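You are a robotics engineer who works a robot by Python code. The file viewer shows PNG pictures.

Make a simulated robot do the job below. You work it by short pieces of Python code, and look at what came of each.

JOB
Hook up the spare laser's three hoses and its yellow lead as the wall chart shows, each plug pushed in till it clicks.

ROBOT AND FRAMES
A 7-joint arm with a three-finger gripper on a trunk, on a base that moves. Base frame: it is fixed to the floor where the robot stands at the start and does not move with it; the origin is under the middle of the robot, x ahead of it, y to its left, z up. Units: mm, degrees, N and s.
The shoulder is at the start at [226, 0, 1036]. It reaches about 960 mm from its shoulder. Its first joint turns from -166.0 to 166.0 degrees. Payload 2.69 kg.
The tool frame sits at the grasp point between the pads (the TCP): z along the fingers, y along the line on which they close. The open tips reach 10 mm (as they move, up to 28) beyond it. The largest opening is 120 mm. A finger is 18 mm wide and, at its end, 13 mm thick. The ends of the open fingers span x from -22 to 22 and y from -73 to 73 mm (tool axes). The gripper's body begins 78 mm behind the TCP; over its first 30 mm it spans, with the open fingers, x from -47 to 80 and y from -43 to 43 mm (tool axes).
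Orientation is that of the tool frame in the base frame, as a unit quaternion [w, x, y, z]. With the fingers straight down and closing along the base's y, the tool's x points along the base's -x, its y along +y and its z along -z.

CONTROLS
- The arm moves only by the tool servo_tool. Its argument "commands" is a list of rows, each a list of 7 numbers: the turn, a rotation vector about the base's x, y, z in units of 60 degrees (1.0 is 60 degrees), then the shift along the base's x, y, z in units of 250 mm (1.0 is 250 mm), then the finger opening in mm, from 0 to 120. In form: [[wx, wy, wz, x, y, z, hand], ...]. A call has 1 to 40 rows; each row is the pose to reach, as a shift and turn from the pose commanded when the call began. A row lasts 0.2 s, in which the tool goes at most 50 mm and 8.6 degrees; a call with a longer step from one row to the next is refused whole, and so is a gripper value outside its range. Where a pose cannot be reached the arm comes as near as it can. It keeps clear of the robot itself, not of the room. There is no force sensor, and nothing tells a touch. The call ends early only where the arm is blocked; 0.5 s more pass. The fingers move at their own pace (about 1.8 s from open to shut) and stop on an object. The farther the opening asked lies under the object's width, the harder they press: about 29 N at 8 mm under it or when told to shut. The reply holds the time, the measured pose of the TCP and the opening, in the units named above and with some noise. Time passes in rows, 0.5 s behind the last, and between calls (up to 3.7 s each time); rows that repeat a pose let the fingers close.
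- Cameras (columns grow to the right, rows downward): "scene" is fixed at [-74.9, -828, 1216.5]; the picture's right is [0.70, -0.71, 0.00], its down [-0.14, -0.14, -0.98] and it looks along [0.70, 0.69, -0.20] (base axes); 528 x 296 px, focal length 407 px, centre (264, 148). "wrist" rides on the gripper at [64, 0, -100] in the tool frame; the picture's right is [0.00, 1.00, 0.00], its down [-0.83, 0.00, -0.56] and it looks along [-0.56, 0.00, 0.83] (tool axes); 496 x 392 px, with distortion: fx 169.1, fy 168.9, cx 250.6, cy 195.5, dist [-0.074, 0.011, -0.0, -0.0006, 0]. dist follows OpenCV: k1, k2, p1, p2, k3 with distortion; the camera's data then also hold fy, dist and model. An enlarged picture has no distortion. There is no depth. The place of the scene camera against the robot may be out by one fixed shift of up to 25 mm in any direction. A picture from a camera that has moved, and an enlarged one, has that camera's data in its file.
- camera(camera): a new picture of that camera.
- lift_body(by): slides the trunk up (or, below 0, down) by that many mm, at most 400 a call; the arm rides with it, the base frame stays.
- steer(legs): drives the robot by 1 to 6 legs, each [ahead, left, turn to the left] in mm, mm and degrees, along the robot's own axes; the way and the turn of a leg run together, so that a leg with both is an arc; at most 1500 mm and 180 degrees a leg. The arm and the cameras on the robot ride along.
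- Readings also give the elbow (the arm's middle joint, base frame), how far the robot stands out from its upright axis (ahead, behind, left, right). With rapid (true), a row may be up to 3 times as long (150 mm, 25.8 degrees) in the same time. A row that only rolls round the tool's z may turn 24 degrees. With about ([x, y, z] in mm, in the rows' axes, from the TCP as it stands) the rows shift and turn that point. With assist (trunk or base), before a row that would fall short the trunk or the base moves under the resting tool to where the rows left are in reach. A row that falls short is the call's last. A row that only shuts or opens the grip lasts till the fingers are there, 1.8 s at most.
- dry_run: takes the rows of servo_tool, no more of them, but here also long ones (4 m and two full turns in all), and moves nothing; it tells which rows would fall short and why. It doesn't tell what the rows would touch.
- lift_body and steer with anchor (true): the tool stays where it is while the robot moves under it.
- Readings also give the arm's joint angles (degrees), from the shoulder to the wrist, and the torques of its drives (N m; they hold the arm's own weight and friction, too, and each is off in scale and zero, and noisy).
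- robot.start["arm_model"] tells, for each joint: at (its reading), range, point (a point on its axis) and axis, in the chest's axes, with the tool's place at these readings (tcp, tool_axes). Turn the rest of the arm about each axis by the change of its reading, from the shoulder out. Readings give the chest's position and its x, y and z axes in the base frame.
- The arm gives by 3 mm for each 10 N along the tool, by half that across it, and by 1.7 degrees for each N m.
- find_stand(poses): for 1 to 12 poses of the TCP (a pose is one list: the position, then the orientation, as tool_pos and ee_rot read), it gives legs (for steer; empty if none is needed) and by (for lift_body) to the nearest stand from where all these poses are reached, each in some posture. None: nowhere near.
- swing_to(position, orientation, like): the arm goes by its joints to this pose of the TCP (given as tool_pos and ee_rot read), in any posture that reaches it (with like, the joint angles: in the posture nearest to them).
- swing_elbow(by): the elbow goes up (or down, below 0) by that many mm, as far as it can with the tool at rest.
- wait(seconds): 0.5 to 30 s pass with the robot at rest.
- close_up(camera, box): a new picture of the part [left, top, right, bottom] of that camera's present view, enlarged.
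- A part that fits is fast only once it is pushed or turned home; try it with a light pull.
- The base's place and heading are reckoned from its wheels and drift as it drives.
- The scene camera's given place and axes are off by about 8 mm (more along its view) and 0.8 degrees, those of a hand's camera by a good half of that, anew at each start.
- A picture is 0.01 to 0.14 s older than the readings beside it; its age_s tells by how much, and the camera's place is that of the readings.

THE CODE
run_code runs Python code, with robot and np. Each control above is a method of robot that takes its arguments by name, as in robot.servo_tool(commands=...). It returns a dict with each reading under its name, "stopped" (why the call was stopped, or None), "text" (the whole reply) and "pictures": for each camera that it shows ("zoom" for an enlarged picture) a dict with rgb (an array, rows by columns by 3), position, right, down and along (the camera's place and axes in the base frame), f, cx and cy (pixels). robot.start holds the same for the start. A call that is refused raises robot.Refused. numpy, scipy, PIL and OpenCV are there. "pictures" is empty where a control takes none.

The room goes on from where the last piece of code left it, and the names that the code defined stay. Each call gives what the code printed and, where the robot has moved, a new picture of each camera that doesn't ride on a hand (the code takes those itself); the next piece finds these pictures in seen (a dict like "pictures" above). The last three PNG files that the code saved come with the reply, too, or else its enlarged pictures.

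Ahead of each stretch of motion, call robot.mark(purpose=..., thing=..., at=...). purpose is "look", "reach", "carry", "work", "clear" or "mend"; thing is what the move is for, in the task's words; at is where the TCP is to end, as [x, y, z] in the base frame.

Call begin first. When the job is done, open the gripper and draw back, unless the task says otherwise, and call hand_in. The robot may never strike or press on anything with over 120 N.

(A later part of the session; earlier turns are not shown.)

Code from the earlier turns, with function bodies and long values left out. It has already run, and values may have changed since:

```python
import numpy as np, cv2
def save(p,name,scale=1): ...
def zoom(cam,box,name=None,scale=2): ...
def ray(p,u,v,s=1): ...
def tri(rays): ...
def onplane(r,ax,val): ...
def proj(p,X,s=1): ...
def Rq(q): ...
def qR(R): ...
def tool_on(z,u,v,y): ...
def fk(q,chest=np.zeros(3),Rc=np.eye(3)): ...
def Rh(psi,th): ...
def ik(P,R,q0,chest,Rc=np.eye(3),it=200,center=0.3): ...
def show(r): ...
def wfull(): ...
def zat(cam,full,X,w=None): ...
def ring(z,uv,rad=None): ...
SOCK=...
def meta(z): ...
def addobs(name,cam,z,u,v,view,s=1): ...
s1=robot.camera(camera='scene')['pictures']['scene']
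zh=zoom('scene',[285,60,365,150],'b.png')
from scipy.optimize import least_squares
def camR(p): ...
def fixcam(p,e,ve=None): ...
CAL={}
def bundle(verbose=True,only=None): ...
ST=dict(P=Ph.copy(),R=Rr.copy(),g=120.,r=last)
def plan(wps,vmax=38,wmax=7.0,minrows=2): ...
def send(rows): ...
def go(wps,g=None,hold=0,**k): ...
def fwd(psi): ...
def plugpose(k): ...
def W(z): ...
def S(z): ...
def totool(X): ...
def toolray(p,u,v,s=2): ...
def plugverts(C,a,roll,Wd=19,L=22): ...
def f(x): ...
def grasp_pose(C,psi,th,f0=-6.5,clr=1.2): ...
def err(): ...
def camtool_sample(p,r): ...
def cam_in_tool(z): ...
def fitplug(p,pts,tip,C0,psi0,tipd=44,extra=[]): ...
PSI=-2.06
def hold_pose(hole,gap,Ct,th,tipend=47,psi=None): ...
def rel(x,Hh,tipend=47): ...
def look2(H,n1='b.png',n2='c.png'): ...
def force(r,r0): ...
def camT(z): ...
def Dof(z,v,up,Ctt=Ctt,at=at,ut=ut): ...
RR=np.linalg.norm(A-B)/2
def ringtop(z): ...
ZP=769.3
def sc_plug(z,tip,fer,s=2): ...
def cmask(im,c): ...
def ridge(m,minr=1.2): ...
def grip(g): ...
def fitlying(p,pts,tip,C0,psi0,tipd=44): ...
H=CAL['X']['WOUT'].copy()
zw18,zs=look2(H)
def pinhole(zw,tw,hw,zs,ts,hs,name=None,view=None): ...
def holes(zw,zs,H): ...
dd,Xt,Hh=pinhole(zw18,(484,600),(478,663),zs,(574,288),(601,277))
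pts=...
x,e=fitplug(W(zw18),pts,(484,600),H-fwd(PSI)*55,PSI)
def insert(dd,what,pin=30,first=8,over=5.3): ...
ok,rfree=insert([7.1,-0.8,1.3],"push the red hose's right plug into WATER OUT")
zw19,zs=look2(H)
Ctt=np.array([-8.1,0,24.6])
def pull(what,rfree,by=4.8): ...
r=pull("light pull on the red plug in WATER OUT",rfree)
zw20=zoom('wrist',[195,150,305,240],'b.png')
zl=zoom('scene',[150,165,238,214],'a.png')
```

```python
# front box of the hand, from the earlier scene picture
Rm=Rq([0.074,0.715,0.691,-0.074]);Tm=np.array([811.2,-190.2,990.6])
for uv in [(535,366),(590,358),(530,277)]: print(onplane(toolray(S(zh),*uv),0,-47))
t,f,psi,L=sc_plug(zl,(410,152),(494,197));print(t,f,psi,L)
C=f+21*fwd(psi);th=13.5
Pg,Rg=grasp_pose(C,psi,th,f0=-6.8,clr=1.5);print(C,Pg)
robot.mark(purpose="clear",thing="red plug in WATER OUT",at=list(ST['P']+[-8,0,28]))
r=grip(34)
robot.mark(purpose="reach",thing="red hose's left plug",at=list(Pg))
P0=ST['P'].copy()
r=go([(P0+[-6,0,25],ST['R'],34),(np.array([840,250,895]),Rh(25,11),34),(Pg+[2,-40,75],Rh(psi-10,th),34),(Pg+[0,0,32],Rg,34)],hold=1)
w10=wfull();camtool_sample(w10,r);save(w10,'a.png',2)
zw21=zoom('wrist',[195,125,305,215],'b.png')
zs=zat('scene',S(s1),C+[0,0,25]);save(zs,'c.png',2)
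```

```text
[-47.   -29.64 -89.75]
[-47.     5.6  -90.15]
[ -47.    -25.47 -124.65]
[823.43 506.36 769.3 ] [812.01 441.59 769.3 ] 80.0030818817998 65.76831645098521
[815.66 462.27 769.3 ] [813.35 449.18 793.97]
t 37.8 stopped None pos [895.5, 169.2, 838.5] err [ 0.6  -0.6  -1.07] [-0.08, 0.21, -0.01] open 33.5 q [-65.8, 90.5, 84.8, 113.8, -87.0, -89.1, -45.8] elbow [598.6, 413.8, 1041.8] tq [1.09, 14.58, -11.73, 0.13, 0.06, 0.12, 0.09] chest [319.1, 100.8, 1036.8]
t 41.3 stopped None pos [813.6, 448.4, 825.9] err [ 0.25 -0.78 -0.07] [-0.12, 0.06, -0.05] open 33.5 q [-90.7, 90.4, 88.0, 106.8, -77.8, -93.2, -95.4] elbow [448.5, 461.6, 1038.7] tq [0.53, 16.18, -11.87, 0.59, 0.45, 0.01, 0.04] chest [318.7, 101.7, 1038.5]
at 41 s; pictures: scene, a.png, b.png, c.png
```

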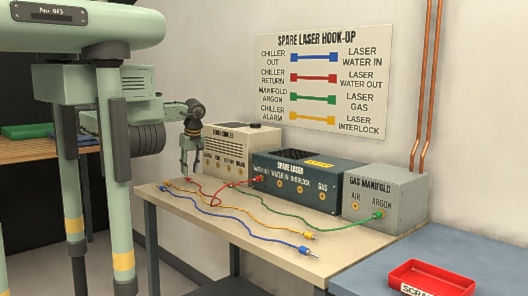

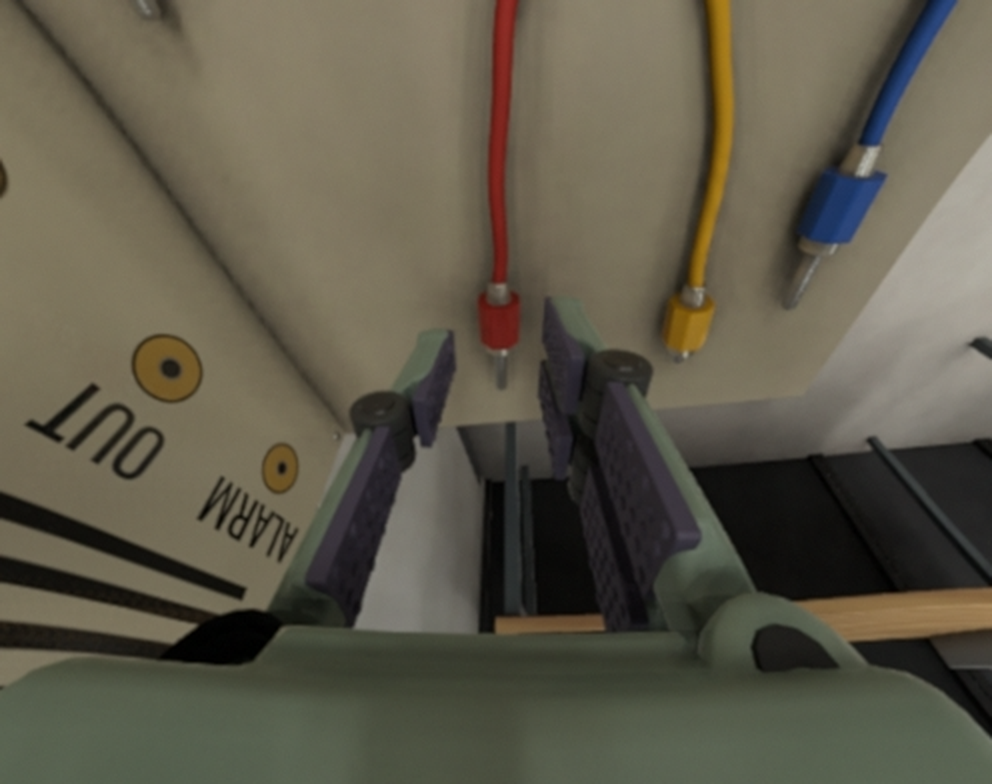

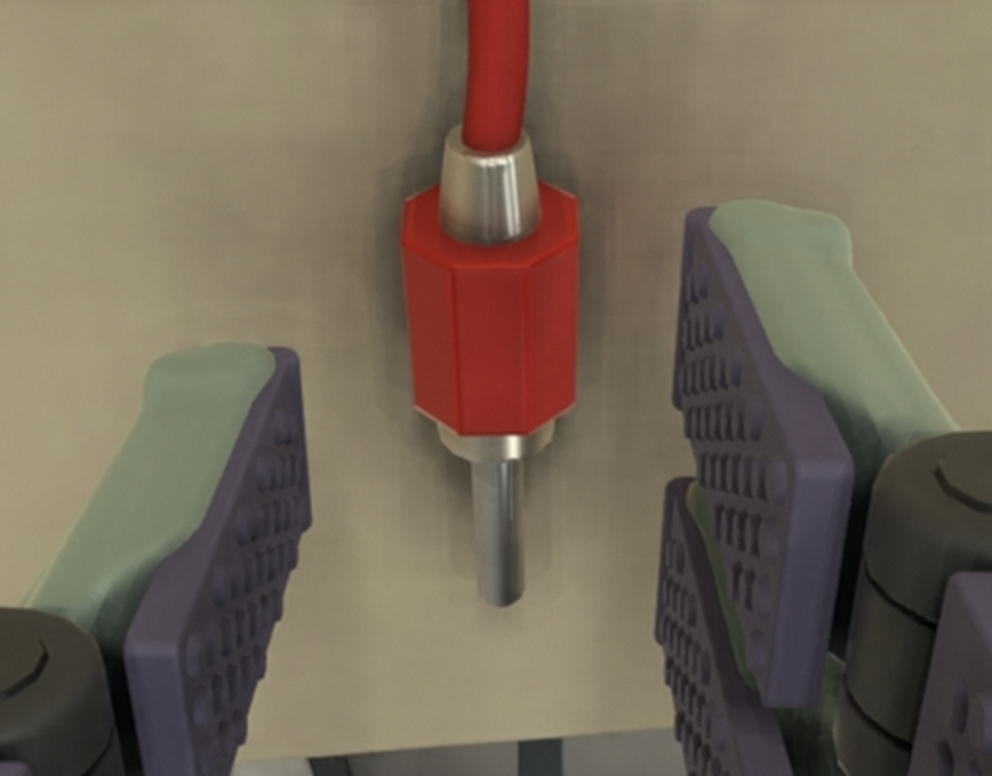

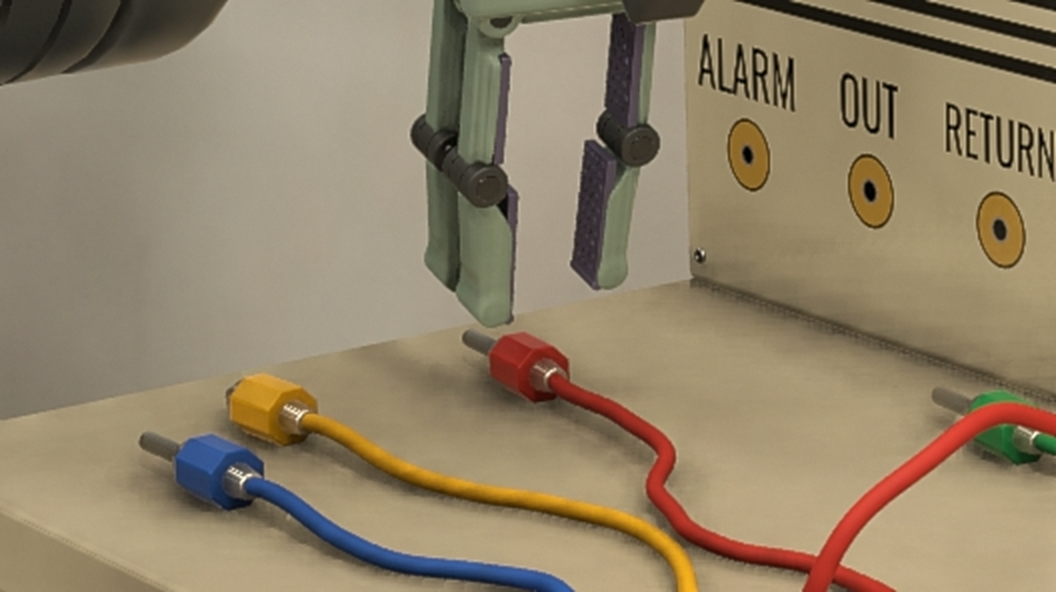

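```python
for n in ['OUT','ALARM']:
    za=zat('wrist',W(w10),CAL['X'][n]);a=ring(za,proj(W(za),CAL['X'][n]))
    if a is not None: print(n,a[0],proj(W(za),CAL['X'][n]),a[1]);addobs(n,'w',za,*a[0],'w10')
    save(za,'a.png' if n=='OUT' else 'a2.png',1)
bundle(only=list(SOCK))
pts={(0,1):(526,266),(0,2):(454,266),(0,3):(403,241),(0,0):(579,238),(0,4):(405,201),(0,7):(577,198),(1,1):(528,434),(1,2):(463,434),(1,3):(415,408),(1,0):(575,404)}
print(fitplug(W(zw21),pts,(501,583),C,psi))
print(fitplug(W(zw21),pts,(501,583),C,psi,extra=[(S(zs),44,(470,339)),(S(zs),-21,(555,381))]))
print(fitlying(W(zw21),pts,(501,583),C,psi))
```

```text
OUT [264.99 180.86] [257.95 195.31] ((254.16539001464844, 179.6103973388672), (162.2288818359375, 199.33529663085938), 111.43232727050781)
ALARM [267.18 178.54] [260.73 187.51] ((262.4021911621094, 179.2089080810547), (94.76570892333984, 128.69488525390625), 12.818078994750977)
rms 0.5208363697854689 ew [ 3.74 -0.4   7.9 ] [0.17, -0.54, -0.42] sd [0.28 0.67 0.88] es [13.26  4.7  -7.44] [0.29, -0.47, -0.47]
ex [769.712, 815.259, 8.549, -38.514, 921.318, 0.034, 920.955, 0.034, 920.297, 0.033] [1.21 1.13]
w2 [ 0.76 -0.02  0.58] [-0.04, -0.08, 0.03]
w3 [-0.62  0.18 -0.36] [0.02, 0.02, -0.02]
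w6 [-0.19  0.01 -0.24] [0.0, 0.02, 0.0]
w9 [-0.2  -0.19 -0.25] [-0.01, 0.02, -0.01]
AIR [ 913.37 -234.54  815.28] [0.5  0.37 1.13]
ALARM [937.07 501.73 815.31] [1.01 0.99 1.16]
ARGON [ 910.48 -318.55  815.25] [0.53 0.41 1.13]
DRAIN [929.83 285.24 815.3 ] [0.93 0.96 1.16]
GAS [ 917.19 -112.56  815.29] [0.53 0.34 1.14]
INTERLOCK [920.32 -18.54 815.25] [0.56 0.42 1.14]
OUT [934.62 429.48 815.21] [0.89 0.62 1.14]
RETURN [932.25 357.37 815.32] [0.9  0.95 1.16]
WIN [923.45  75.44 815.2 ] [0.6  0.47 1.14]
WOUT [926.7 169.8 815.2] [0.66 0.43 1.13]
[]
(array([814.42, 461.32, 768.68,  81.23,  -0.1 ,  -0.78]), np.float64(2.018211570629205))
(array([814.35, 461.02, 769.11,  81.25,  -0.25,  -0.72]), np.float64(2.394273701175564))
(array([814.28, 460.9 , 769.3 ]), np.float64(81.31337446386557), np.float64(2.5855771032094594))
at 41 s; pictures: a.png, a2.png
```

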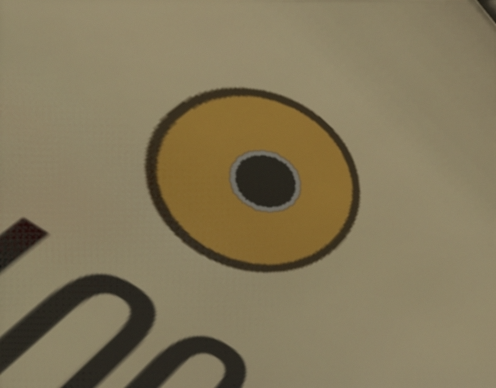

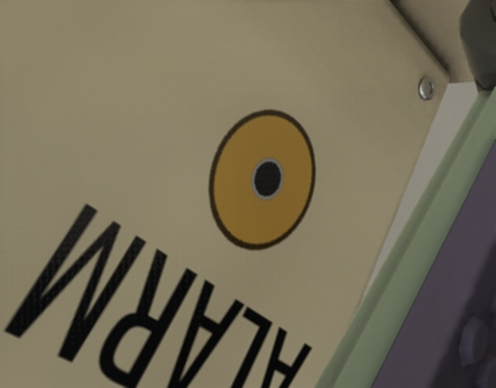

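```python
PSI=-1.95
C=np.array([814.35,461.0,769.2]);psi=81.25
Pg,Rg=grasp_pose(C,psi,th,f0=-7.0,clr=1.3);print(Pg)
r=go([(Pg,Rg,34)],vmax=14)
zq=zoom('wrist',[195,150,305,240],'a.png')
d=np.array(r['tool_pos'])-Pg;print(d)
if np.abs(d).max()<2.2:
    r=grip(10)
    zw22=zoom('wrist',[195,150,305,240],'b.png')
    zs=zat('scene',S(s1),C+[0,0,15]);save(zs,'c.png',2)
```

```text
[812.3  447.67 793.77]
t 42.4 stopped None pos [811.9, 448.4, 793.1] err [-0.4   0.73 -0.67] [0.02, 0.03, 0.18] open 33.5 q [-90.5, 88.6, 91.3, 106.8, -75.1, -91.1, -97.7] elbow [448.3, 463.3, 1027.3] tq [1.05, 15.63, -11.89, 1.26, 0.33, -0.11, 0.08] chest [318.7, 101.7, 1038.5]
[-0.4   0.73 -0.67]
t 43.4 stopped None pos [811.9, 448.3, 793.1] err [-0.4   0.63 -0.67] [0.02, 0.03, 0.18] open 19.1 q [-90.5, 88.6, 91.3, 106.8, -75.0, -91.1, -97.7] elbow [448.3, 463.3, 1027.3] tq [0.78, 15.85, -11.96, 0.98, 0.35, 0.0, 0.08] chest [318.7, 101.7, 1038.5]
at 43 s; pictures: scene, a.png, b.png, c.png
```

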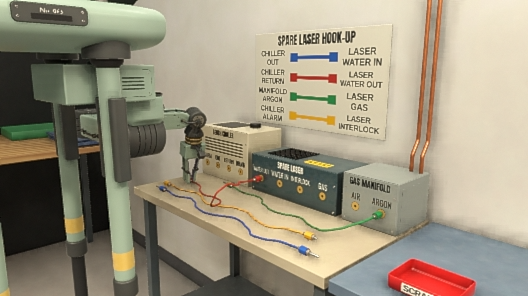

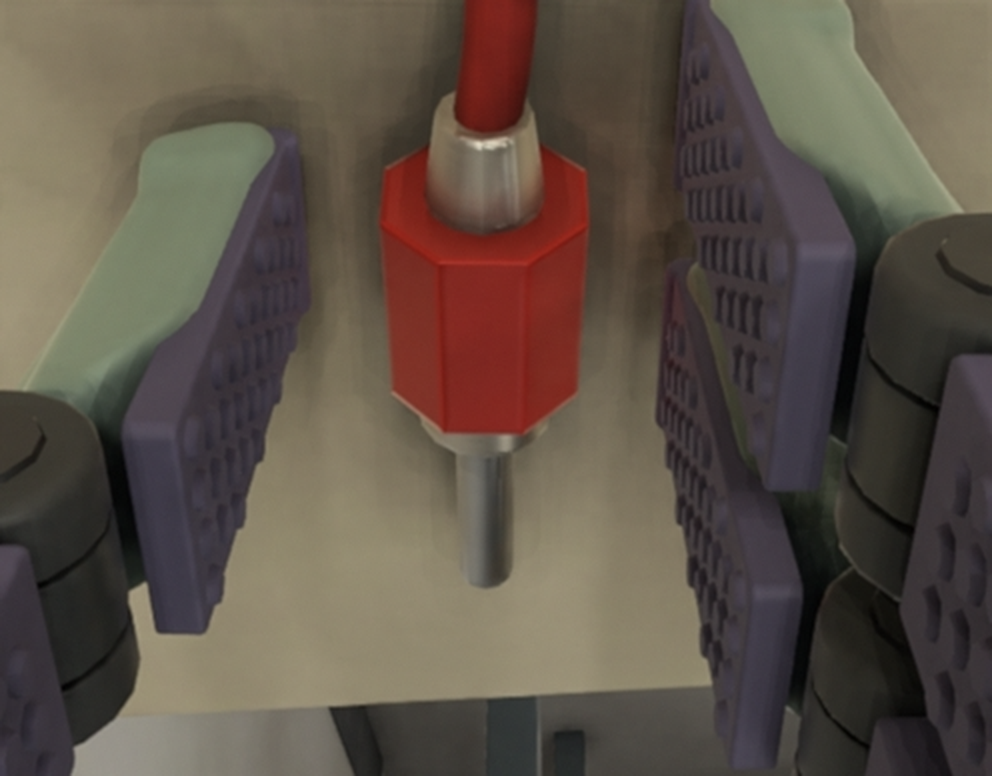

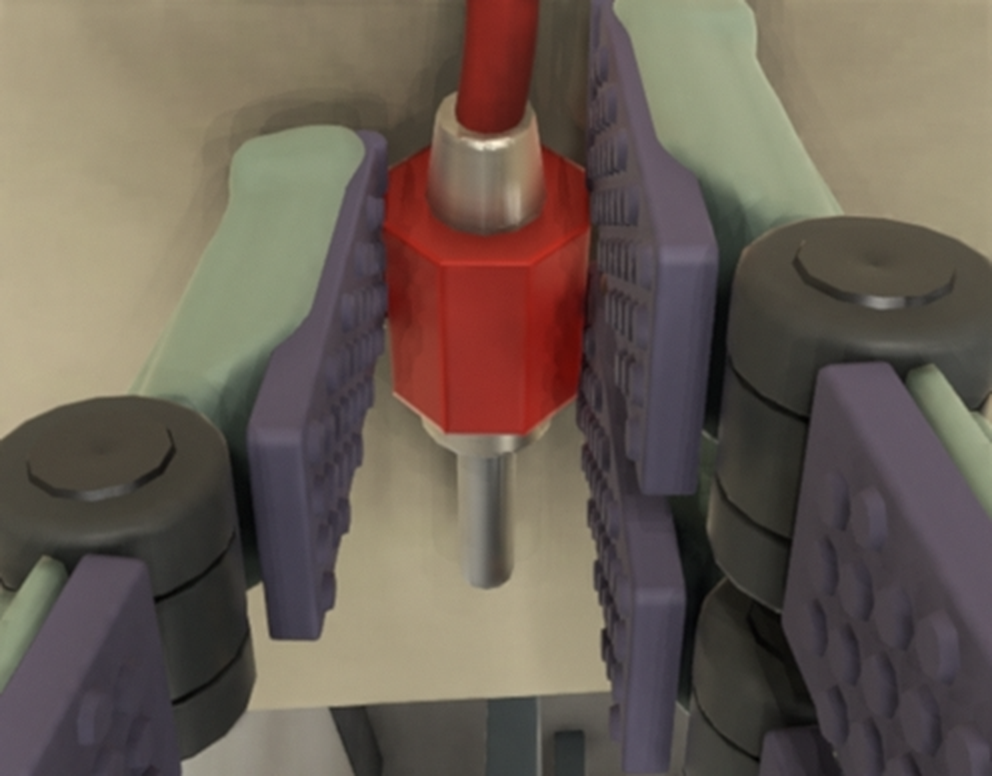

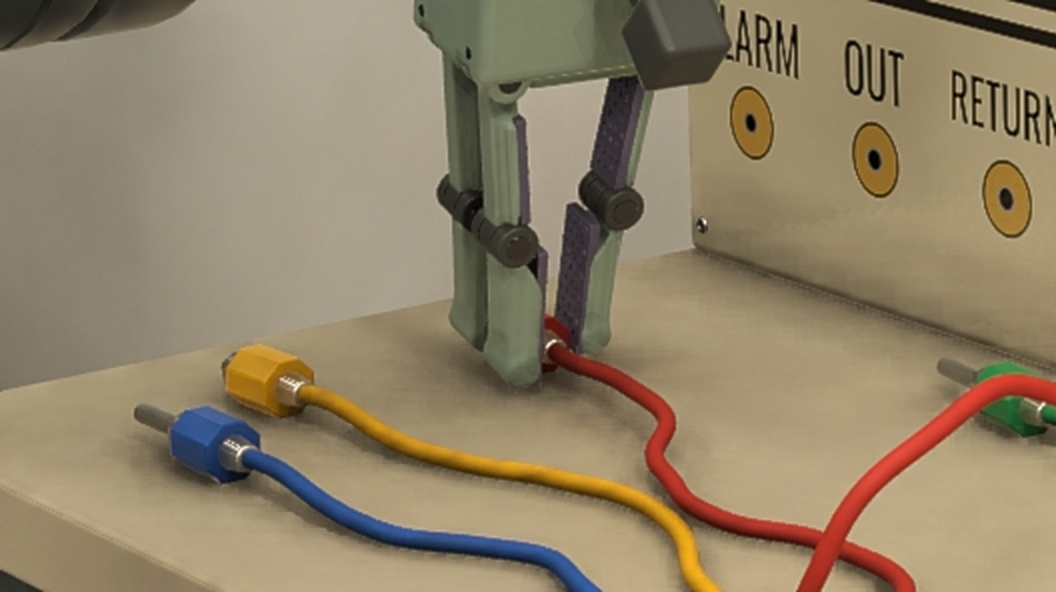

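```python
def inhand(C): 
    r=ST['r'];c=Rq(r['ee_rot']).T@(C-np.array(r['tool_pos']));c[1]=0.2;return c
Ct=inhand(C);print(Ct)
H=CAL['X']['RETURN'].copy()
P1,R1=hold_pose(H+[0,0,1.0],7,Ct,th);print(P1)
robot.mark(purpose="carry",thing="red hose's left plug to the chiller's RETURN socket",at=list(P1))
P0=ST['P'].copy()
r=go([(P0+[2,-2,28],Rh(psi-5,th),10),(np.array([838,400,862]),Rh(35,th),10),(P1-fwd(PSI)*10+[0,3,5],Rh(2,th),10),(P1,R1,10)],hold=1)
w11=wfull();camtool_sample(w11,r)
zw23,zs=look2(H);holes(zw23,zs,H)
save(zs['rgb'][110:175,240:330],'a.png',10)
```

```text
[-6.98  0.2  26.26]
[865.36 359.45 840.22]
t 46.6 stopped None pos [866.6, 360.0, 839.9] err [ 1.24  0.55 -0.32] [0.09, 0.17, 0.23] open 18.4 q [-88.1, 88.4, 84.4, 109.7, -85.8, -83.2, -19.8] elbow [465.1, 460.9, 1030.7] tq [1.19, 14.61, -12.26, 0.5, 0.23, 0.54, 0.06] chest [318.8, 101.7, 1038.4]
auto hole [479.23 609.86] [597.64 282.79]
at 47 s; pictures: scene, b.png, c.png, a.png
```

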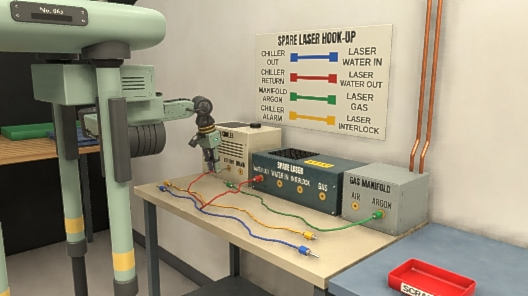

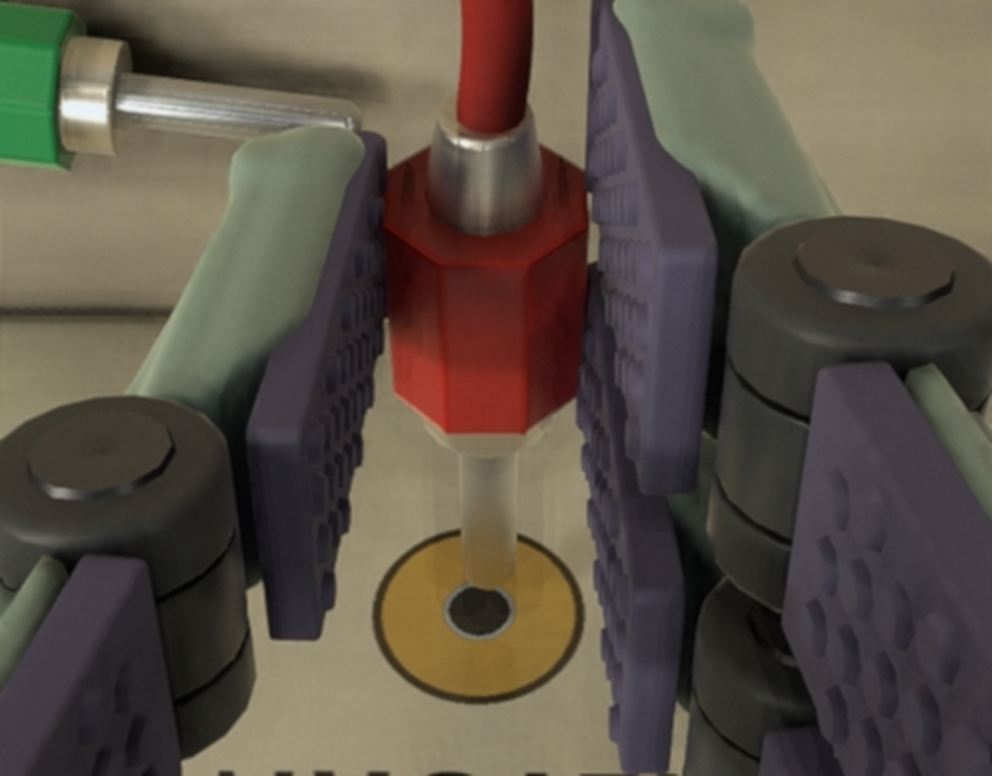

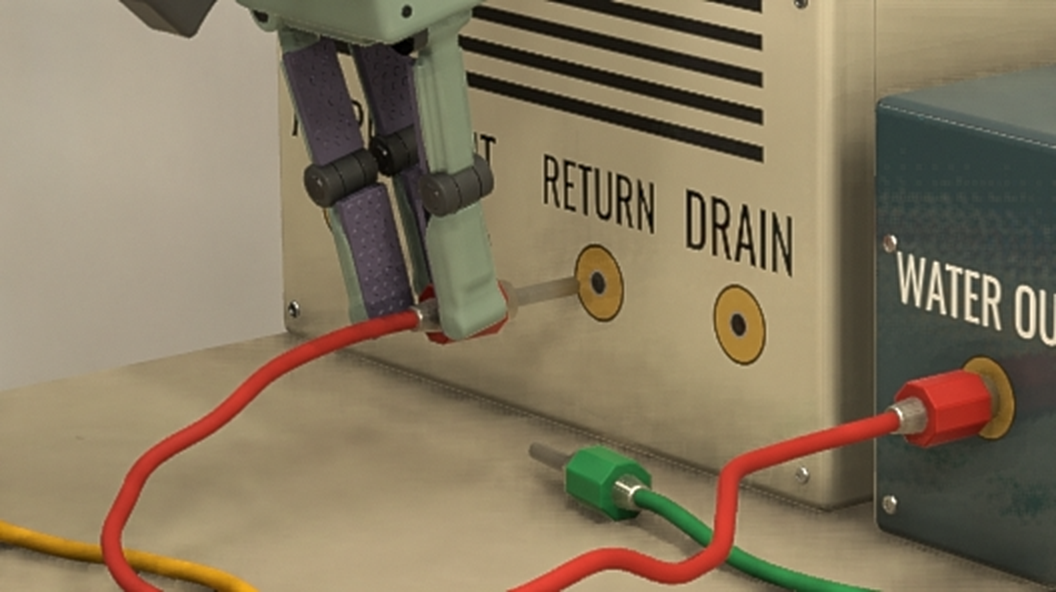

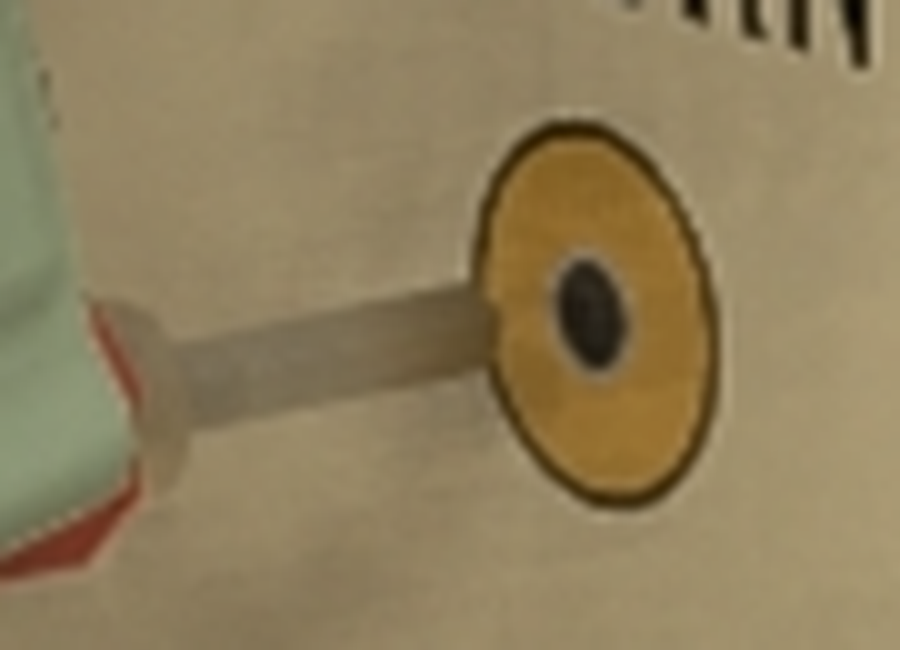

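```python
def s10(u,v): return (2*(240+u/10)-0.4,2*(110+v/10)-0.4)
dd,Xt,Hh=pinhole(zw23,(490,563),(479.2,609.9),zs,s10(458,328),s10(592,315))
addobs('RETURN','w',zw23,479.2,609.9,'w11',2)
if abs(dd[1])<3 and abs(dd[2])<3:
    ok,rfree=insert(dd,"push the red hose's left plug into RETURN")
    zw24,zs=look2(H)
    zoom('scene',[190,115,270,180],'a.png')
```

```text
tip [922.7  359.34 815.82] in tool [-49.04   0.99  36.36] hole [932.82 357.68 815.33] [0.02 0.13] gap,left,up [ 7.17 -1.32 -0.49]
t 48.0 stopped None pos [880.5, 357.6, 840.1] err [ 0.02 -0.02  0.37] [0.09, 0.17, 0.23] open 18.4 q [-85.7, 88.4, 84.4, 107.2, -85.5, -83.3, -19.9] elbow [482.1, 456.1, 1033.8] tq [1.21, 16.1, -13.1, 0.66, 0.09, 0.53, 0.13] chest [318.8, 101.7, 1038.4]
force [-0.9  -0.46  2.56] depth 6.8
t 49.6 stopped None pos [903.4, 357.9, 839.5] err [-4.36  1.21 -0.23] [0.09, 0.87, 0.34] open 18.8 q [-81.7, 89.1, 84.8, 102.5, -86.1, -83.3, -19.1] elbow [504.9, 454.0, 1035.5] tq [5.38, 16.09, -15.24, 0.03, 1.35, 3.8, 0.03] chest [317.5, 101.4, 1038.4]
force [13.44 -0.18  0.57] depth 29.7
at 50 s; pictures: scene, b.png, c.png, a.png
```

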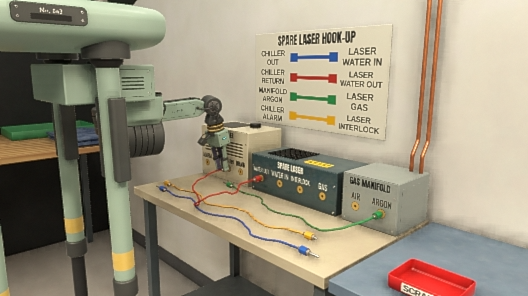

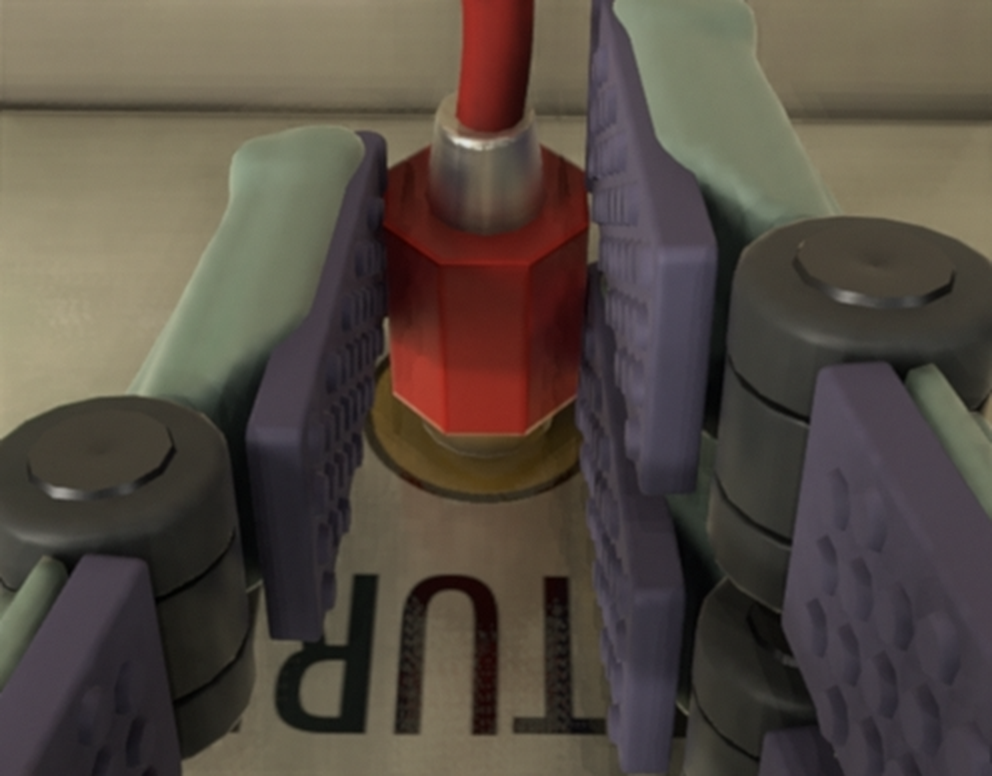

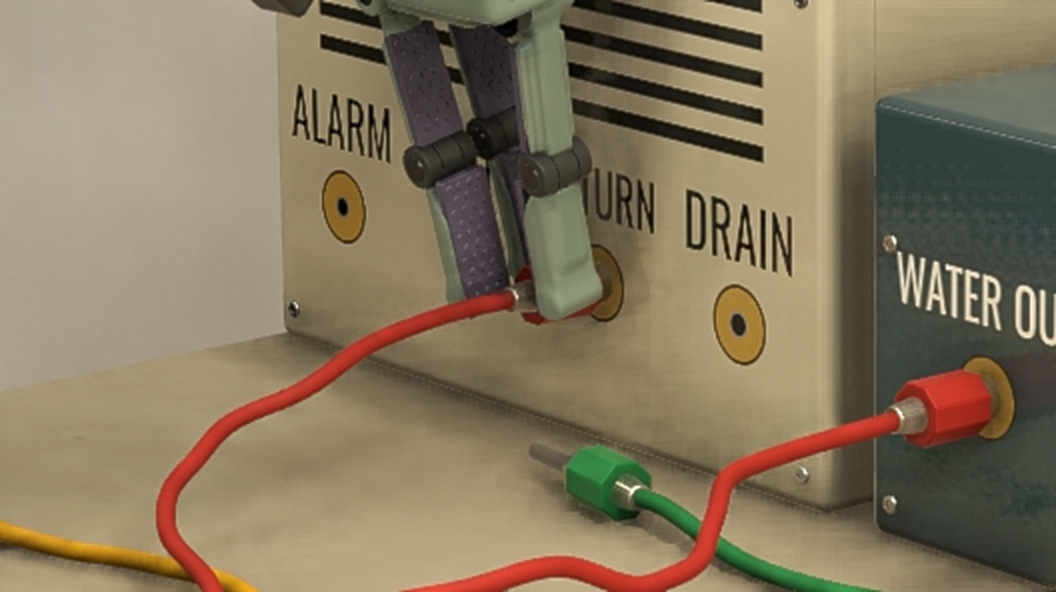

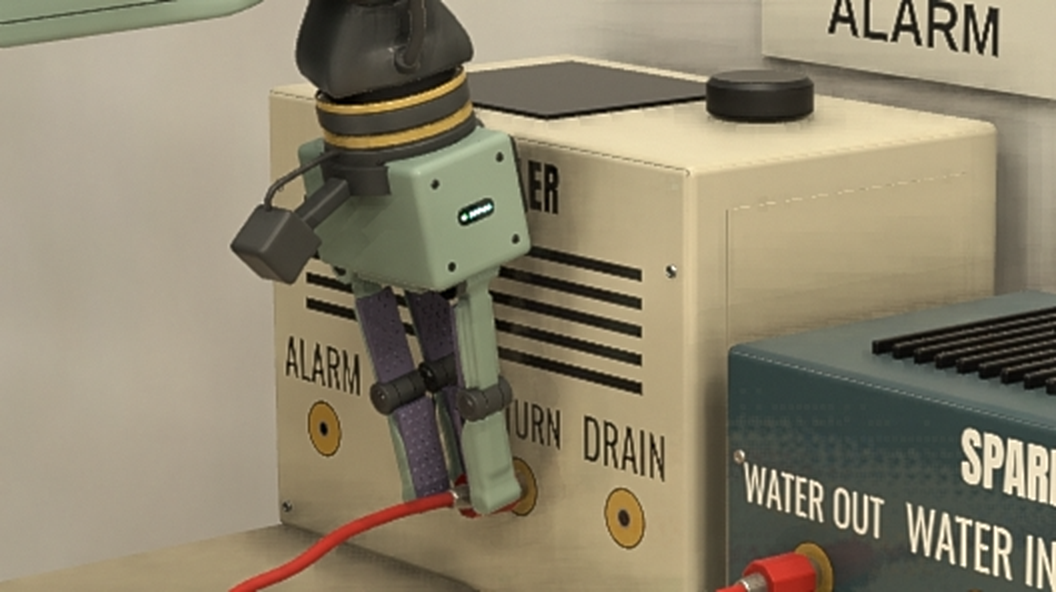

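```python
r=pull("light pull on the red plug in RETURN",rfree)
zw25=zoom('wrist',[195,150,305,240],'b.png')
zl=zoom('scene',[145,160,300,247],'a.png')
zr=zoom('scene',[270,210,358,259],'c.png')
```

```text
t 50.9 stopped None pos [904.3, 358.2, 839.8] err [5.73 1.2  0.07] [-0.03, -0.39, 0.22] open 18.8 q [-82.9, 88.6, 84.6, 103.8, -85.3, -82.3, -19.1] elbow [497.4, 452.9, 1032.6] tq [-1.34, 15.84, -11.55, 2.46, -1.5, -1.85, 0.19] chest [319.4, 101.0, 1038.8]
force [-12.58  -3.14   4.72] came out by -0.9
at 51 s; pictures: scene, b.png, a.png, c.png
```

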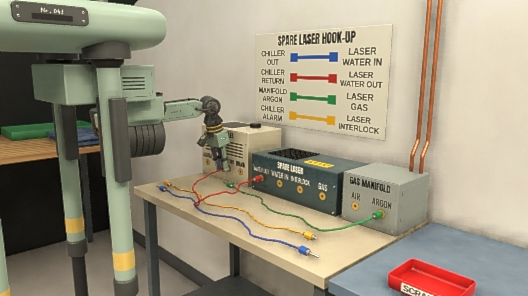

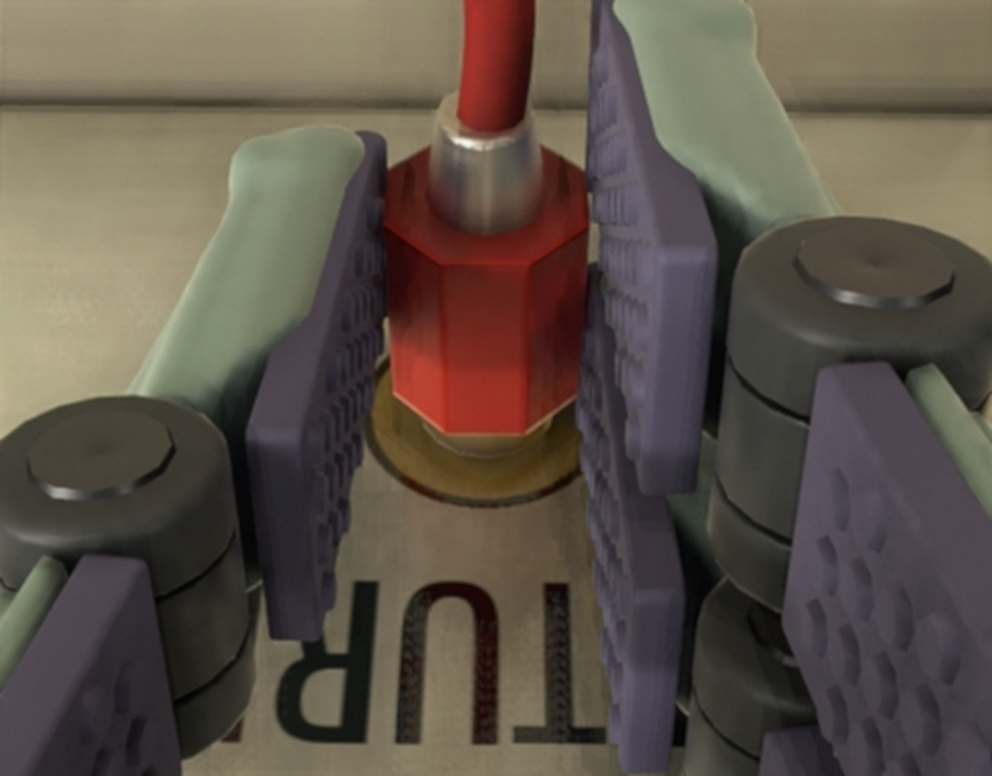

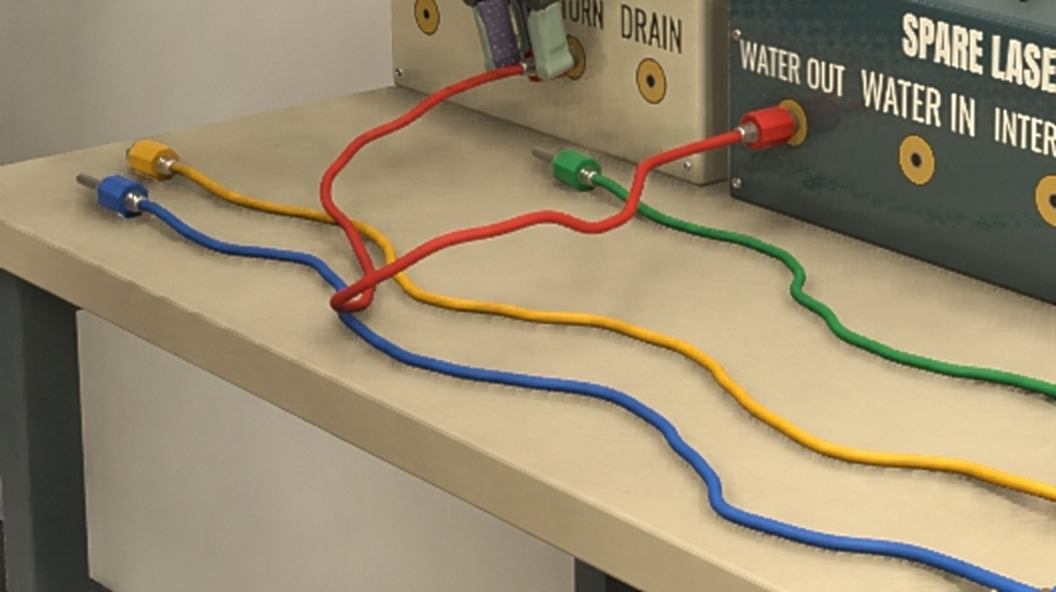

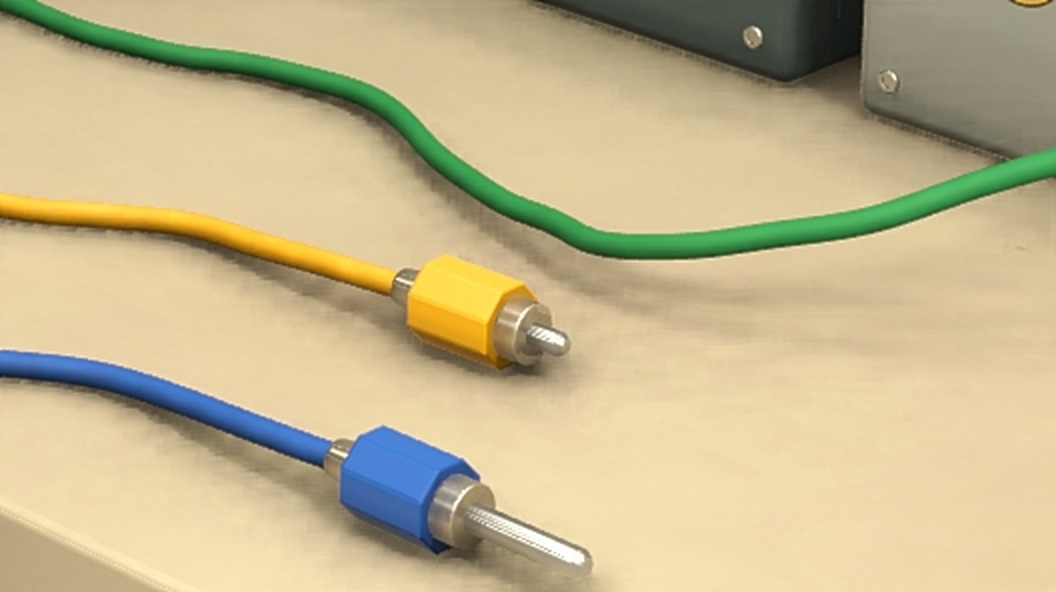

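```python
f=onplane(ray(W(w10),697,289,2),2,ZP);t=onplane(ray(W(w10),682,356,2),2,ZP);print(f,t,CAL['X']['yLf'])
psi=np.degrees(np.arctan2(t[1]-f[1],t[0]-f[0]));C=f+21*fwd(psi);print(C,psi)
th=13.5
Pg,Rg=grasp_pose(C,psi,th,f0=-7,clr=1.3)
robot.mark(purpose="clear",thing="red plug in RETURN",at=list(ST['P']+[-8,0,28]))
r=grip(34)
robot.mark(purpose="reach",thing="yellow lead's left plug",at=list(Pg))
P0=ST['P'].copy()
r=go([(P0+[-8,0,26],ST['R'],34),(np.array([830,400,880]),Rh(30,th),34),(Pg+[12,-12,60],Rh(psi-10,th),34),(Pg+[0,0,32],Rg,34)],hold=1)
w12=wfull();camtool_sample(w12,r);save(w12,'a.png',2)
zw26=zoom('wrist',[195,125,305,215],'b.png')
zs=zat('scene',S(s1),C+[0,0,25]);save(zs,'c.png',2)
```

```text
[726.13 458.   769.3 ] [724.85 497.49 769.3 ] [726.76 458.24 769.34]
[725.45 478.99 769.3 ] 91.84720167067142
t 51.8 stopped None pos [899.9, 358.1, 841.2] err [1.33 1.1  1.47] [-0.01, 0.17, 0.1] open 33.4 q [-83.0, 88.7, 84.6, 103.9, -85.8, -82.9, -19.1] elbow [500.0, 452.6, 1032.5] tq [1.27, 16.31, -12.33, 0.28, 0.0, 0.36, 0.15] chest [318.3, 100.8, 1039.1]
t 55.4 stopped None pos [726.6, 466.2, 826.4] err [0.71 0.7  0.63] [-0.34, -0.06, 0.02] open 33.4 q [-103.5, 91.5, 88.5, 116.6, -79.2, -94.0, -104.5] elbow [365.7, 460.7, 1045.2] tq [0.97, 14.44, -11.61, 0.21, 0.43, 0.0, 0.08] chest [318.4, 100.8, 1039.0]
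at 55 s; pictures: scene, a.png, b.png, c.png
```

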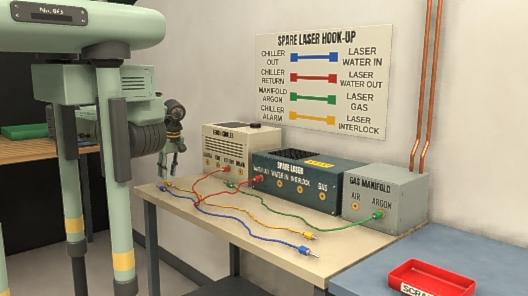

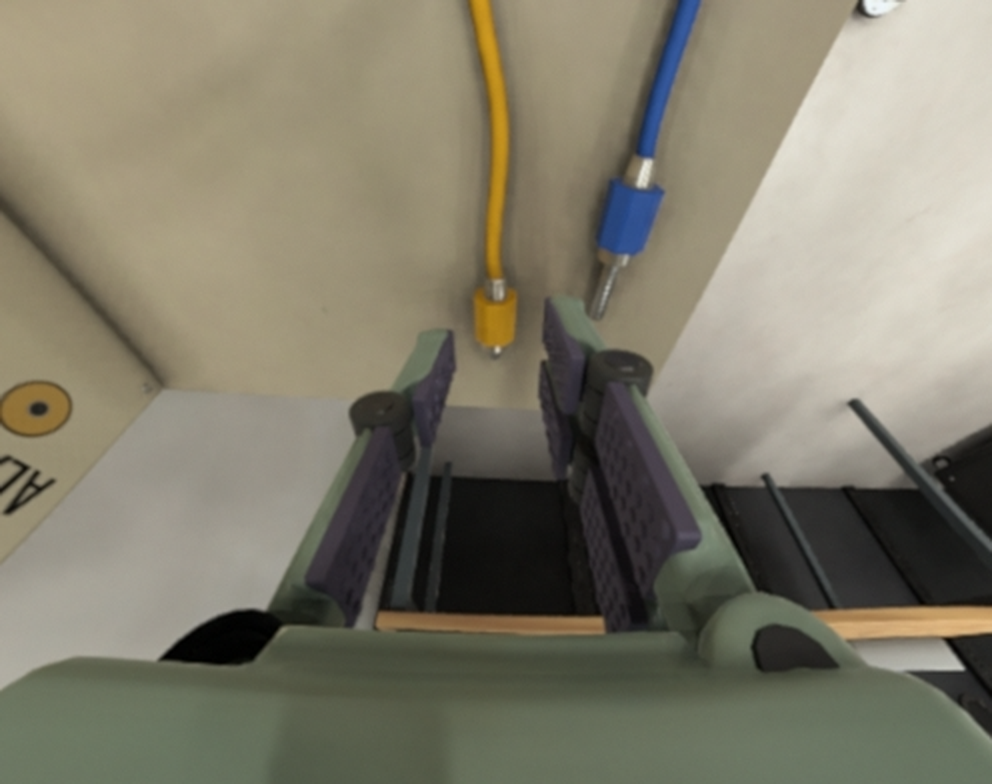

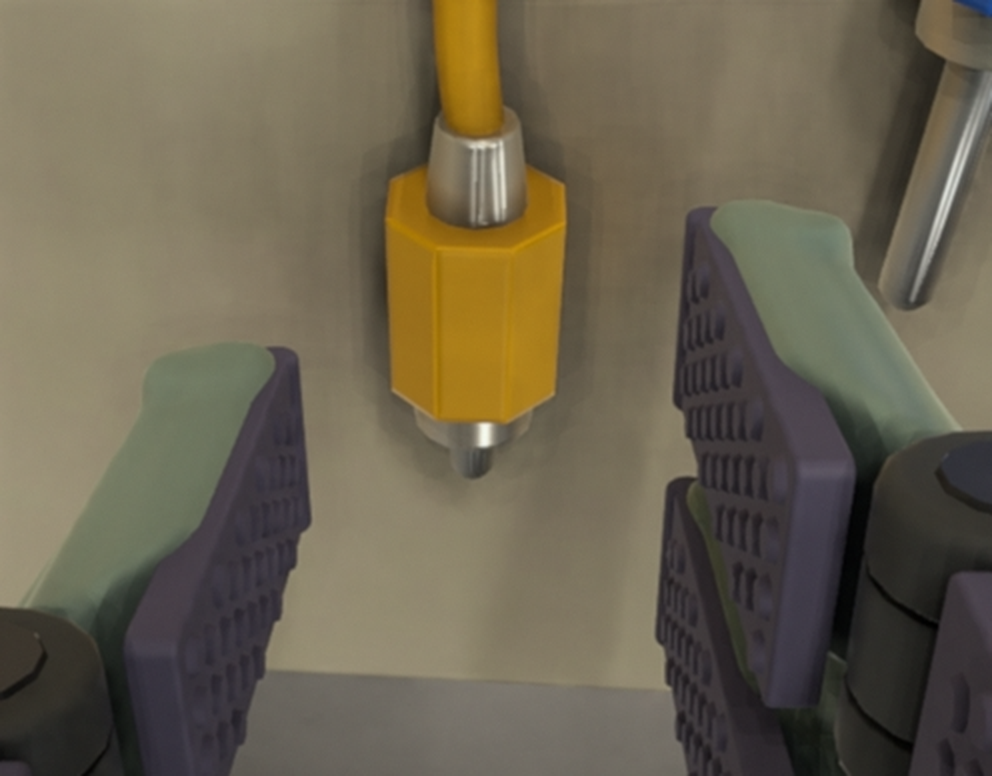

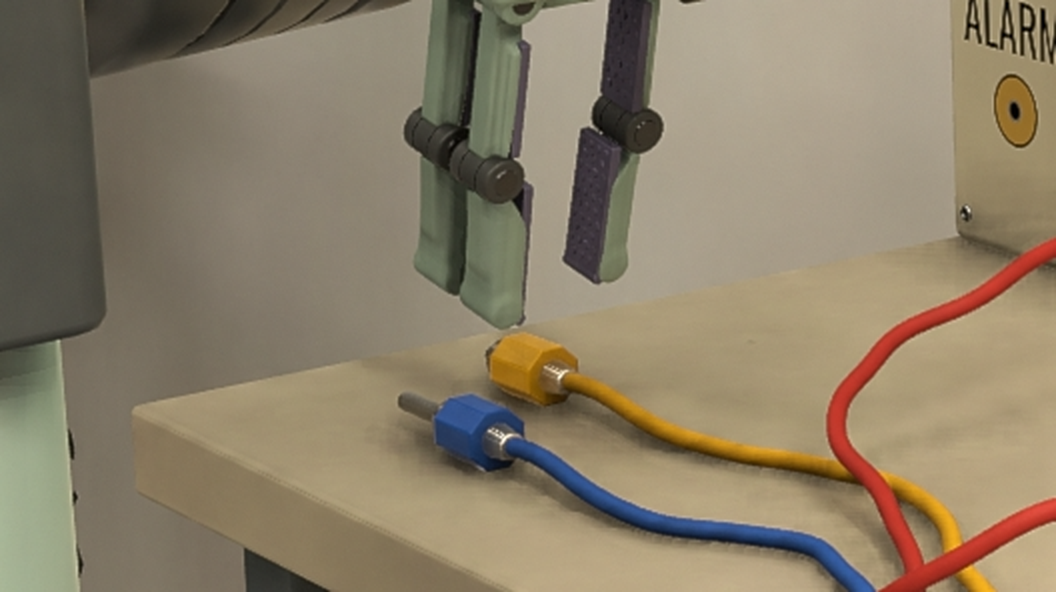

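```python
pts={(0,1):(511,250),(0,2):(437,249),(0,3):(386,220),(0,0):(566,224),(0,4):(389,180),(0,7):(565,184),(1,1):(504,422),(1,2):(438,421),(1,3):(392,392),(1,0):(555,395)}
print(fitplug(W(zw26),pts,(472,458),C,psi,tipd=22.5))
C,psi,e=fitlying(W(zw26),pts,(472,458),C,psi,tipd=22.5);print(C,psi,e)
def pick(C,psi,th,f0=-7.0,clr=1.3,g=34):
    Pg,Rg=grasp_pose(C,psi,th,f0=f0,clr=clr);print(Pg)
    r=go([(Pg,Rg,g)],vmax=14)
    d=np.array(r['tool_pos'])-Pg;print(d)
    if np.abs(d).max()<2.2:
        r=grip(10)
    z=zoom('wrist',[195,150,305,240],'b.png')
    s=zat('scene',S(s1),C+[0,0,15]);save(s,'c.png',2)
    return z,s
assert e<6
zw27,zs=pick(C,psi,th,f0=-7.2);Ct=inhand(C);print(Ct)
```

```text
(array([726.47, 474.48, 771.5 ,  90.62,   0.73,  -0.45]), np.float64(5.124807497504548))
[726.46 475.92 769.3 ] 90.6916927135662 9.432380204436413
Traceback (most recent call last):
  File "code43", line 14, in <module>
    assert e<6
           ^^^
AssertionError
at 55 s; pictures: none, as the robot has not moved
```

```python
def f(x):
    C=x[:3];a=fwd(x[3]);V=plugverts(C,a,0,x[4],x[5]);o=[]
    for (e,i),uv in pts.items(): o+=list(proj(W(zw26),V[8*e+i],2)-uv)
    o+=list(proj(W(zw26),C+a*x[6],2)-(472,458))
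    o+=list(proj(S(zs),C-a*(x[5]/2+10),2)-(566,380))
    o+=[(x[4]-18)*3]
    return o
s=least_squares(f,[726,476,769.3,90,18,22,22.5]);print(s.x,s.fun.round(1))
im=cv2.resize(zs['rgb'],None,fx=6,fy=6,interpolation=cv2.INTER_CUBIC)
for v in plugverts(s.x[:3],fwd(s.x[3]),0,s.x[4],s.x[5]): cv2.circle(im,tuple(int(k) for k in proj(S(zs),v,6)),3,(0,0,255),-1)
save(im[900:1350,1300:1900],'a.png',1.5)
```

```text
[726.44 475.41 769.87  90.58  18.35  21.98  24.03] [ 1.3  1.7 -1.   0.3 -0.1 -1.5 -0.7  0.1  1.9 -0.4 -0.8  1.1  2.   1.7 -0.6  0.6  0.2 -2.1 -1.1 -0.2  0.7  0.   6.4  1.9  1. ]
at 55 s; pictures: a.png
```

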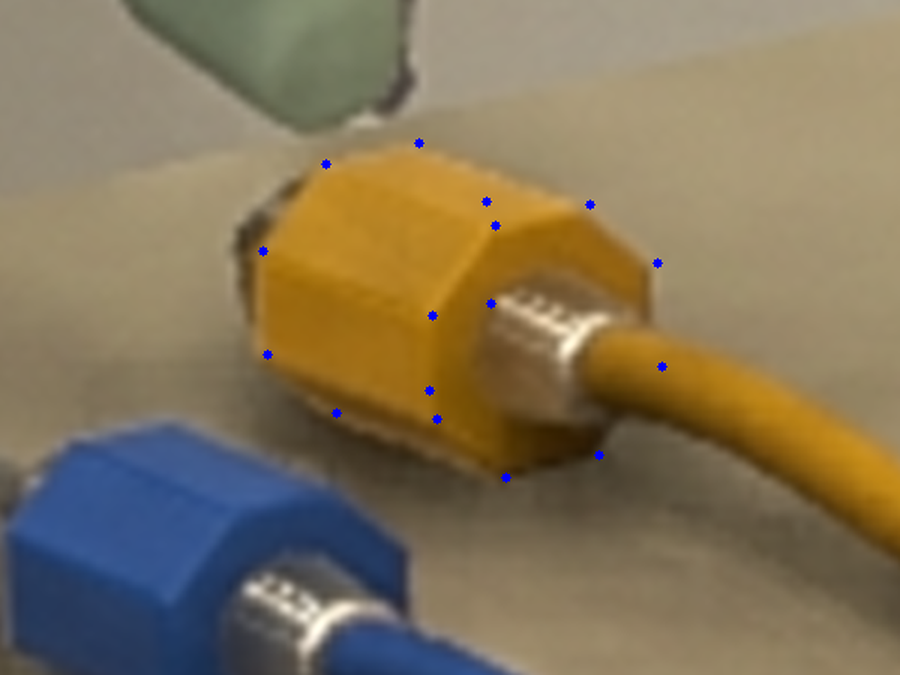

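```python
C=np.array([726.45,475.7,769.4]);psi=90.6
zw27,zs=pick(C,psi,th,f0=-7.2);Ct=inhand(C);print(Ct)
```

```text
[726.59 462.01 793.77]
t 56.5 stopped None pos [727.0, 462.4, 793.4] err [ 0.41  0.39 -0.37] [-0.26, 0.01, -0.03] open 33.4 q [-103.2, 89.8, 92.3, 117.0, -75.9, -91.4, -104.5] elbow [366.3, 457.3, 1034.5] tq [1.13, 14.38, -11.53, 0.8, 0.42, -0.04, 0.08] chest [318.4, 100.8, 1039.1]
[ 0.41  0.39 -0.37]
t 57.5 stopped None pos [727.0, 462.4, 793.4] err [ 0.41  0.39 -0.37] [-0.26, 0.01, -0.03] open 18.6 q [-103.2, 89.7, 92.2, 117.0, -75.8, -91.5, -104.5] elbow [366.3, 457.3, 1034.5] tq [0.79, 14.27, -11.52, 0.78, 0.36, -0.09, 0.1] chest [318.4, 100.8, 1039.1]
[-7.46  0.2  26.41]
at 58 s; pictures: scene, b.png, c.png
```

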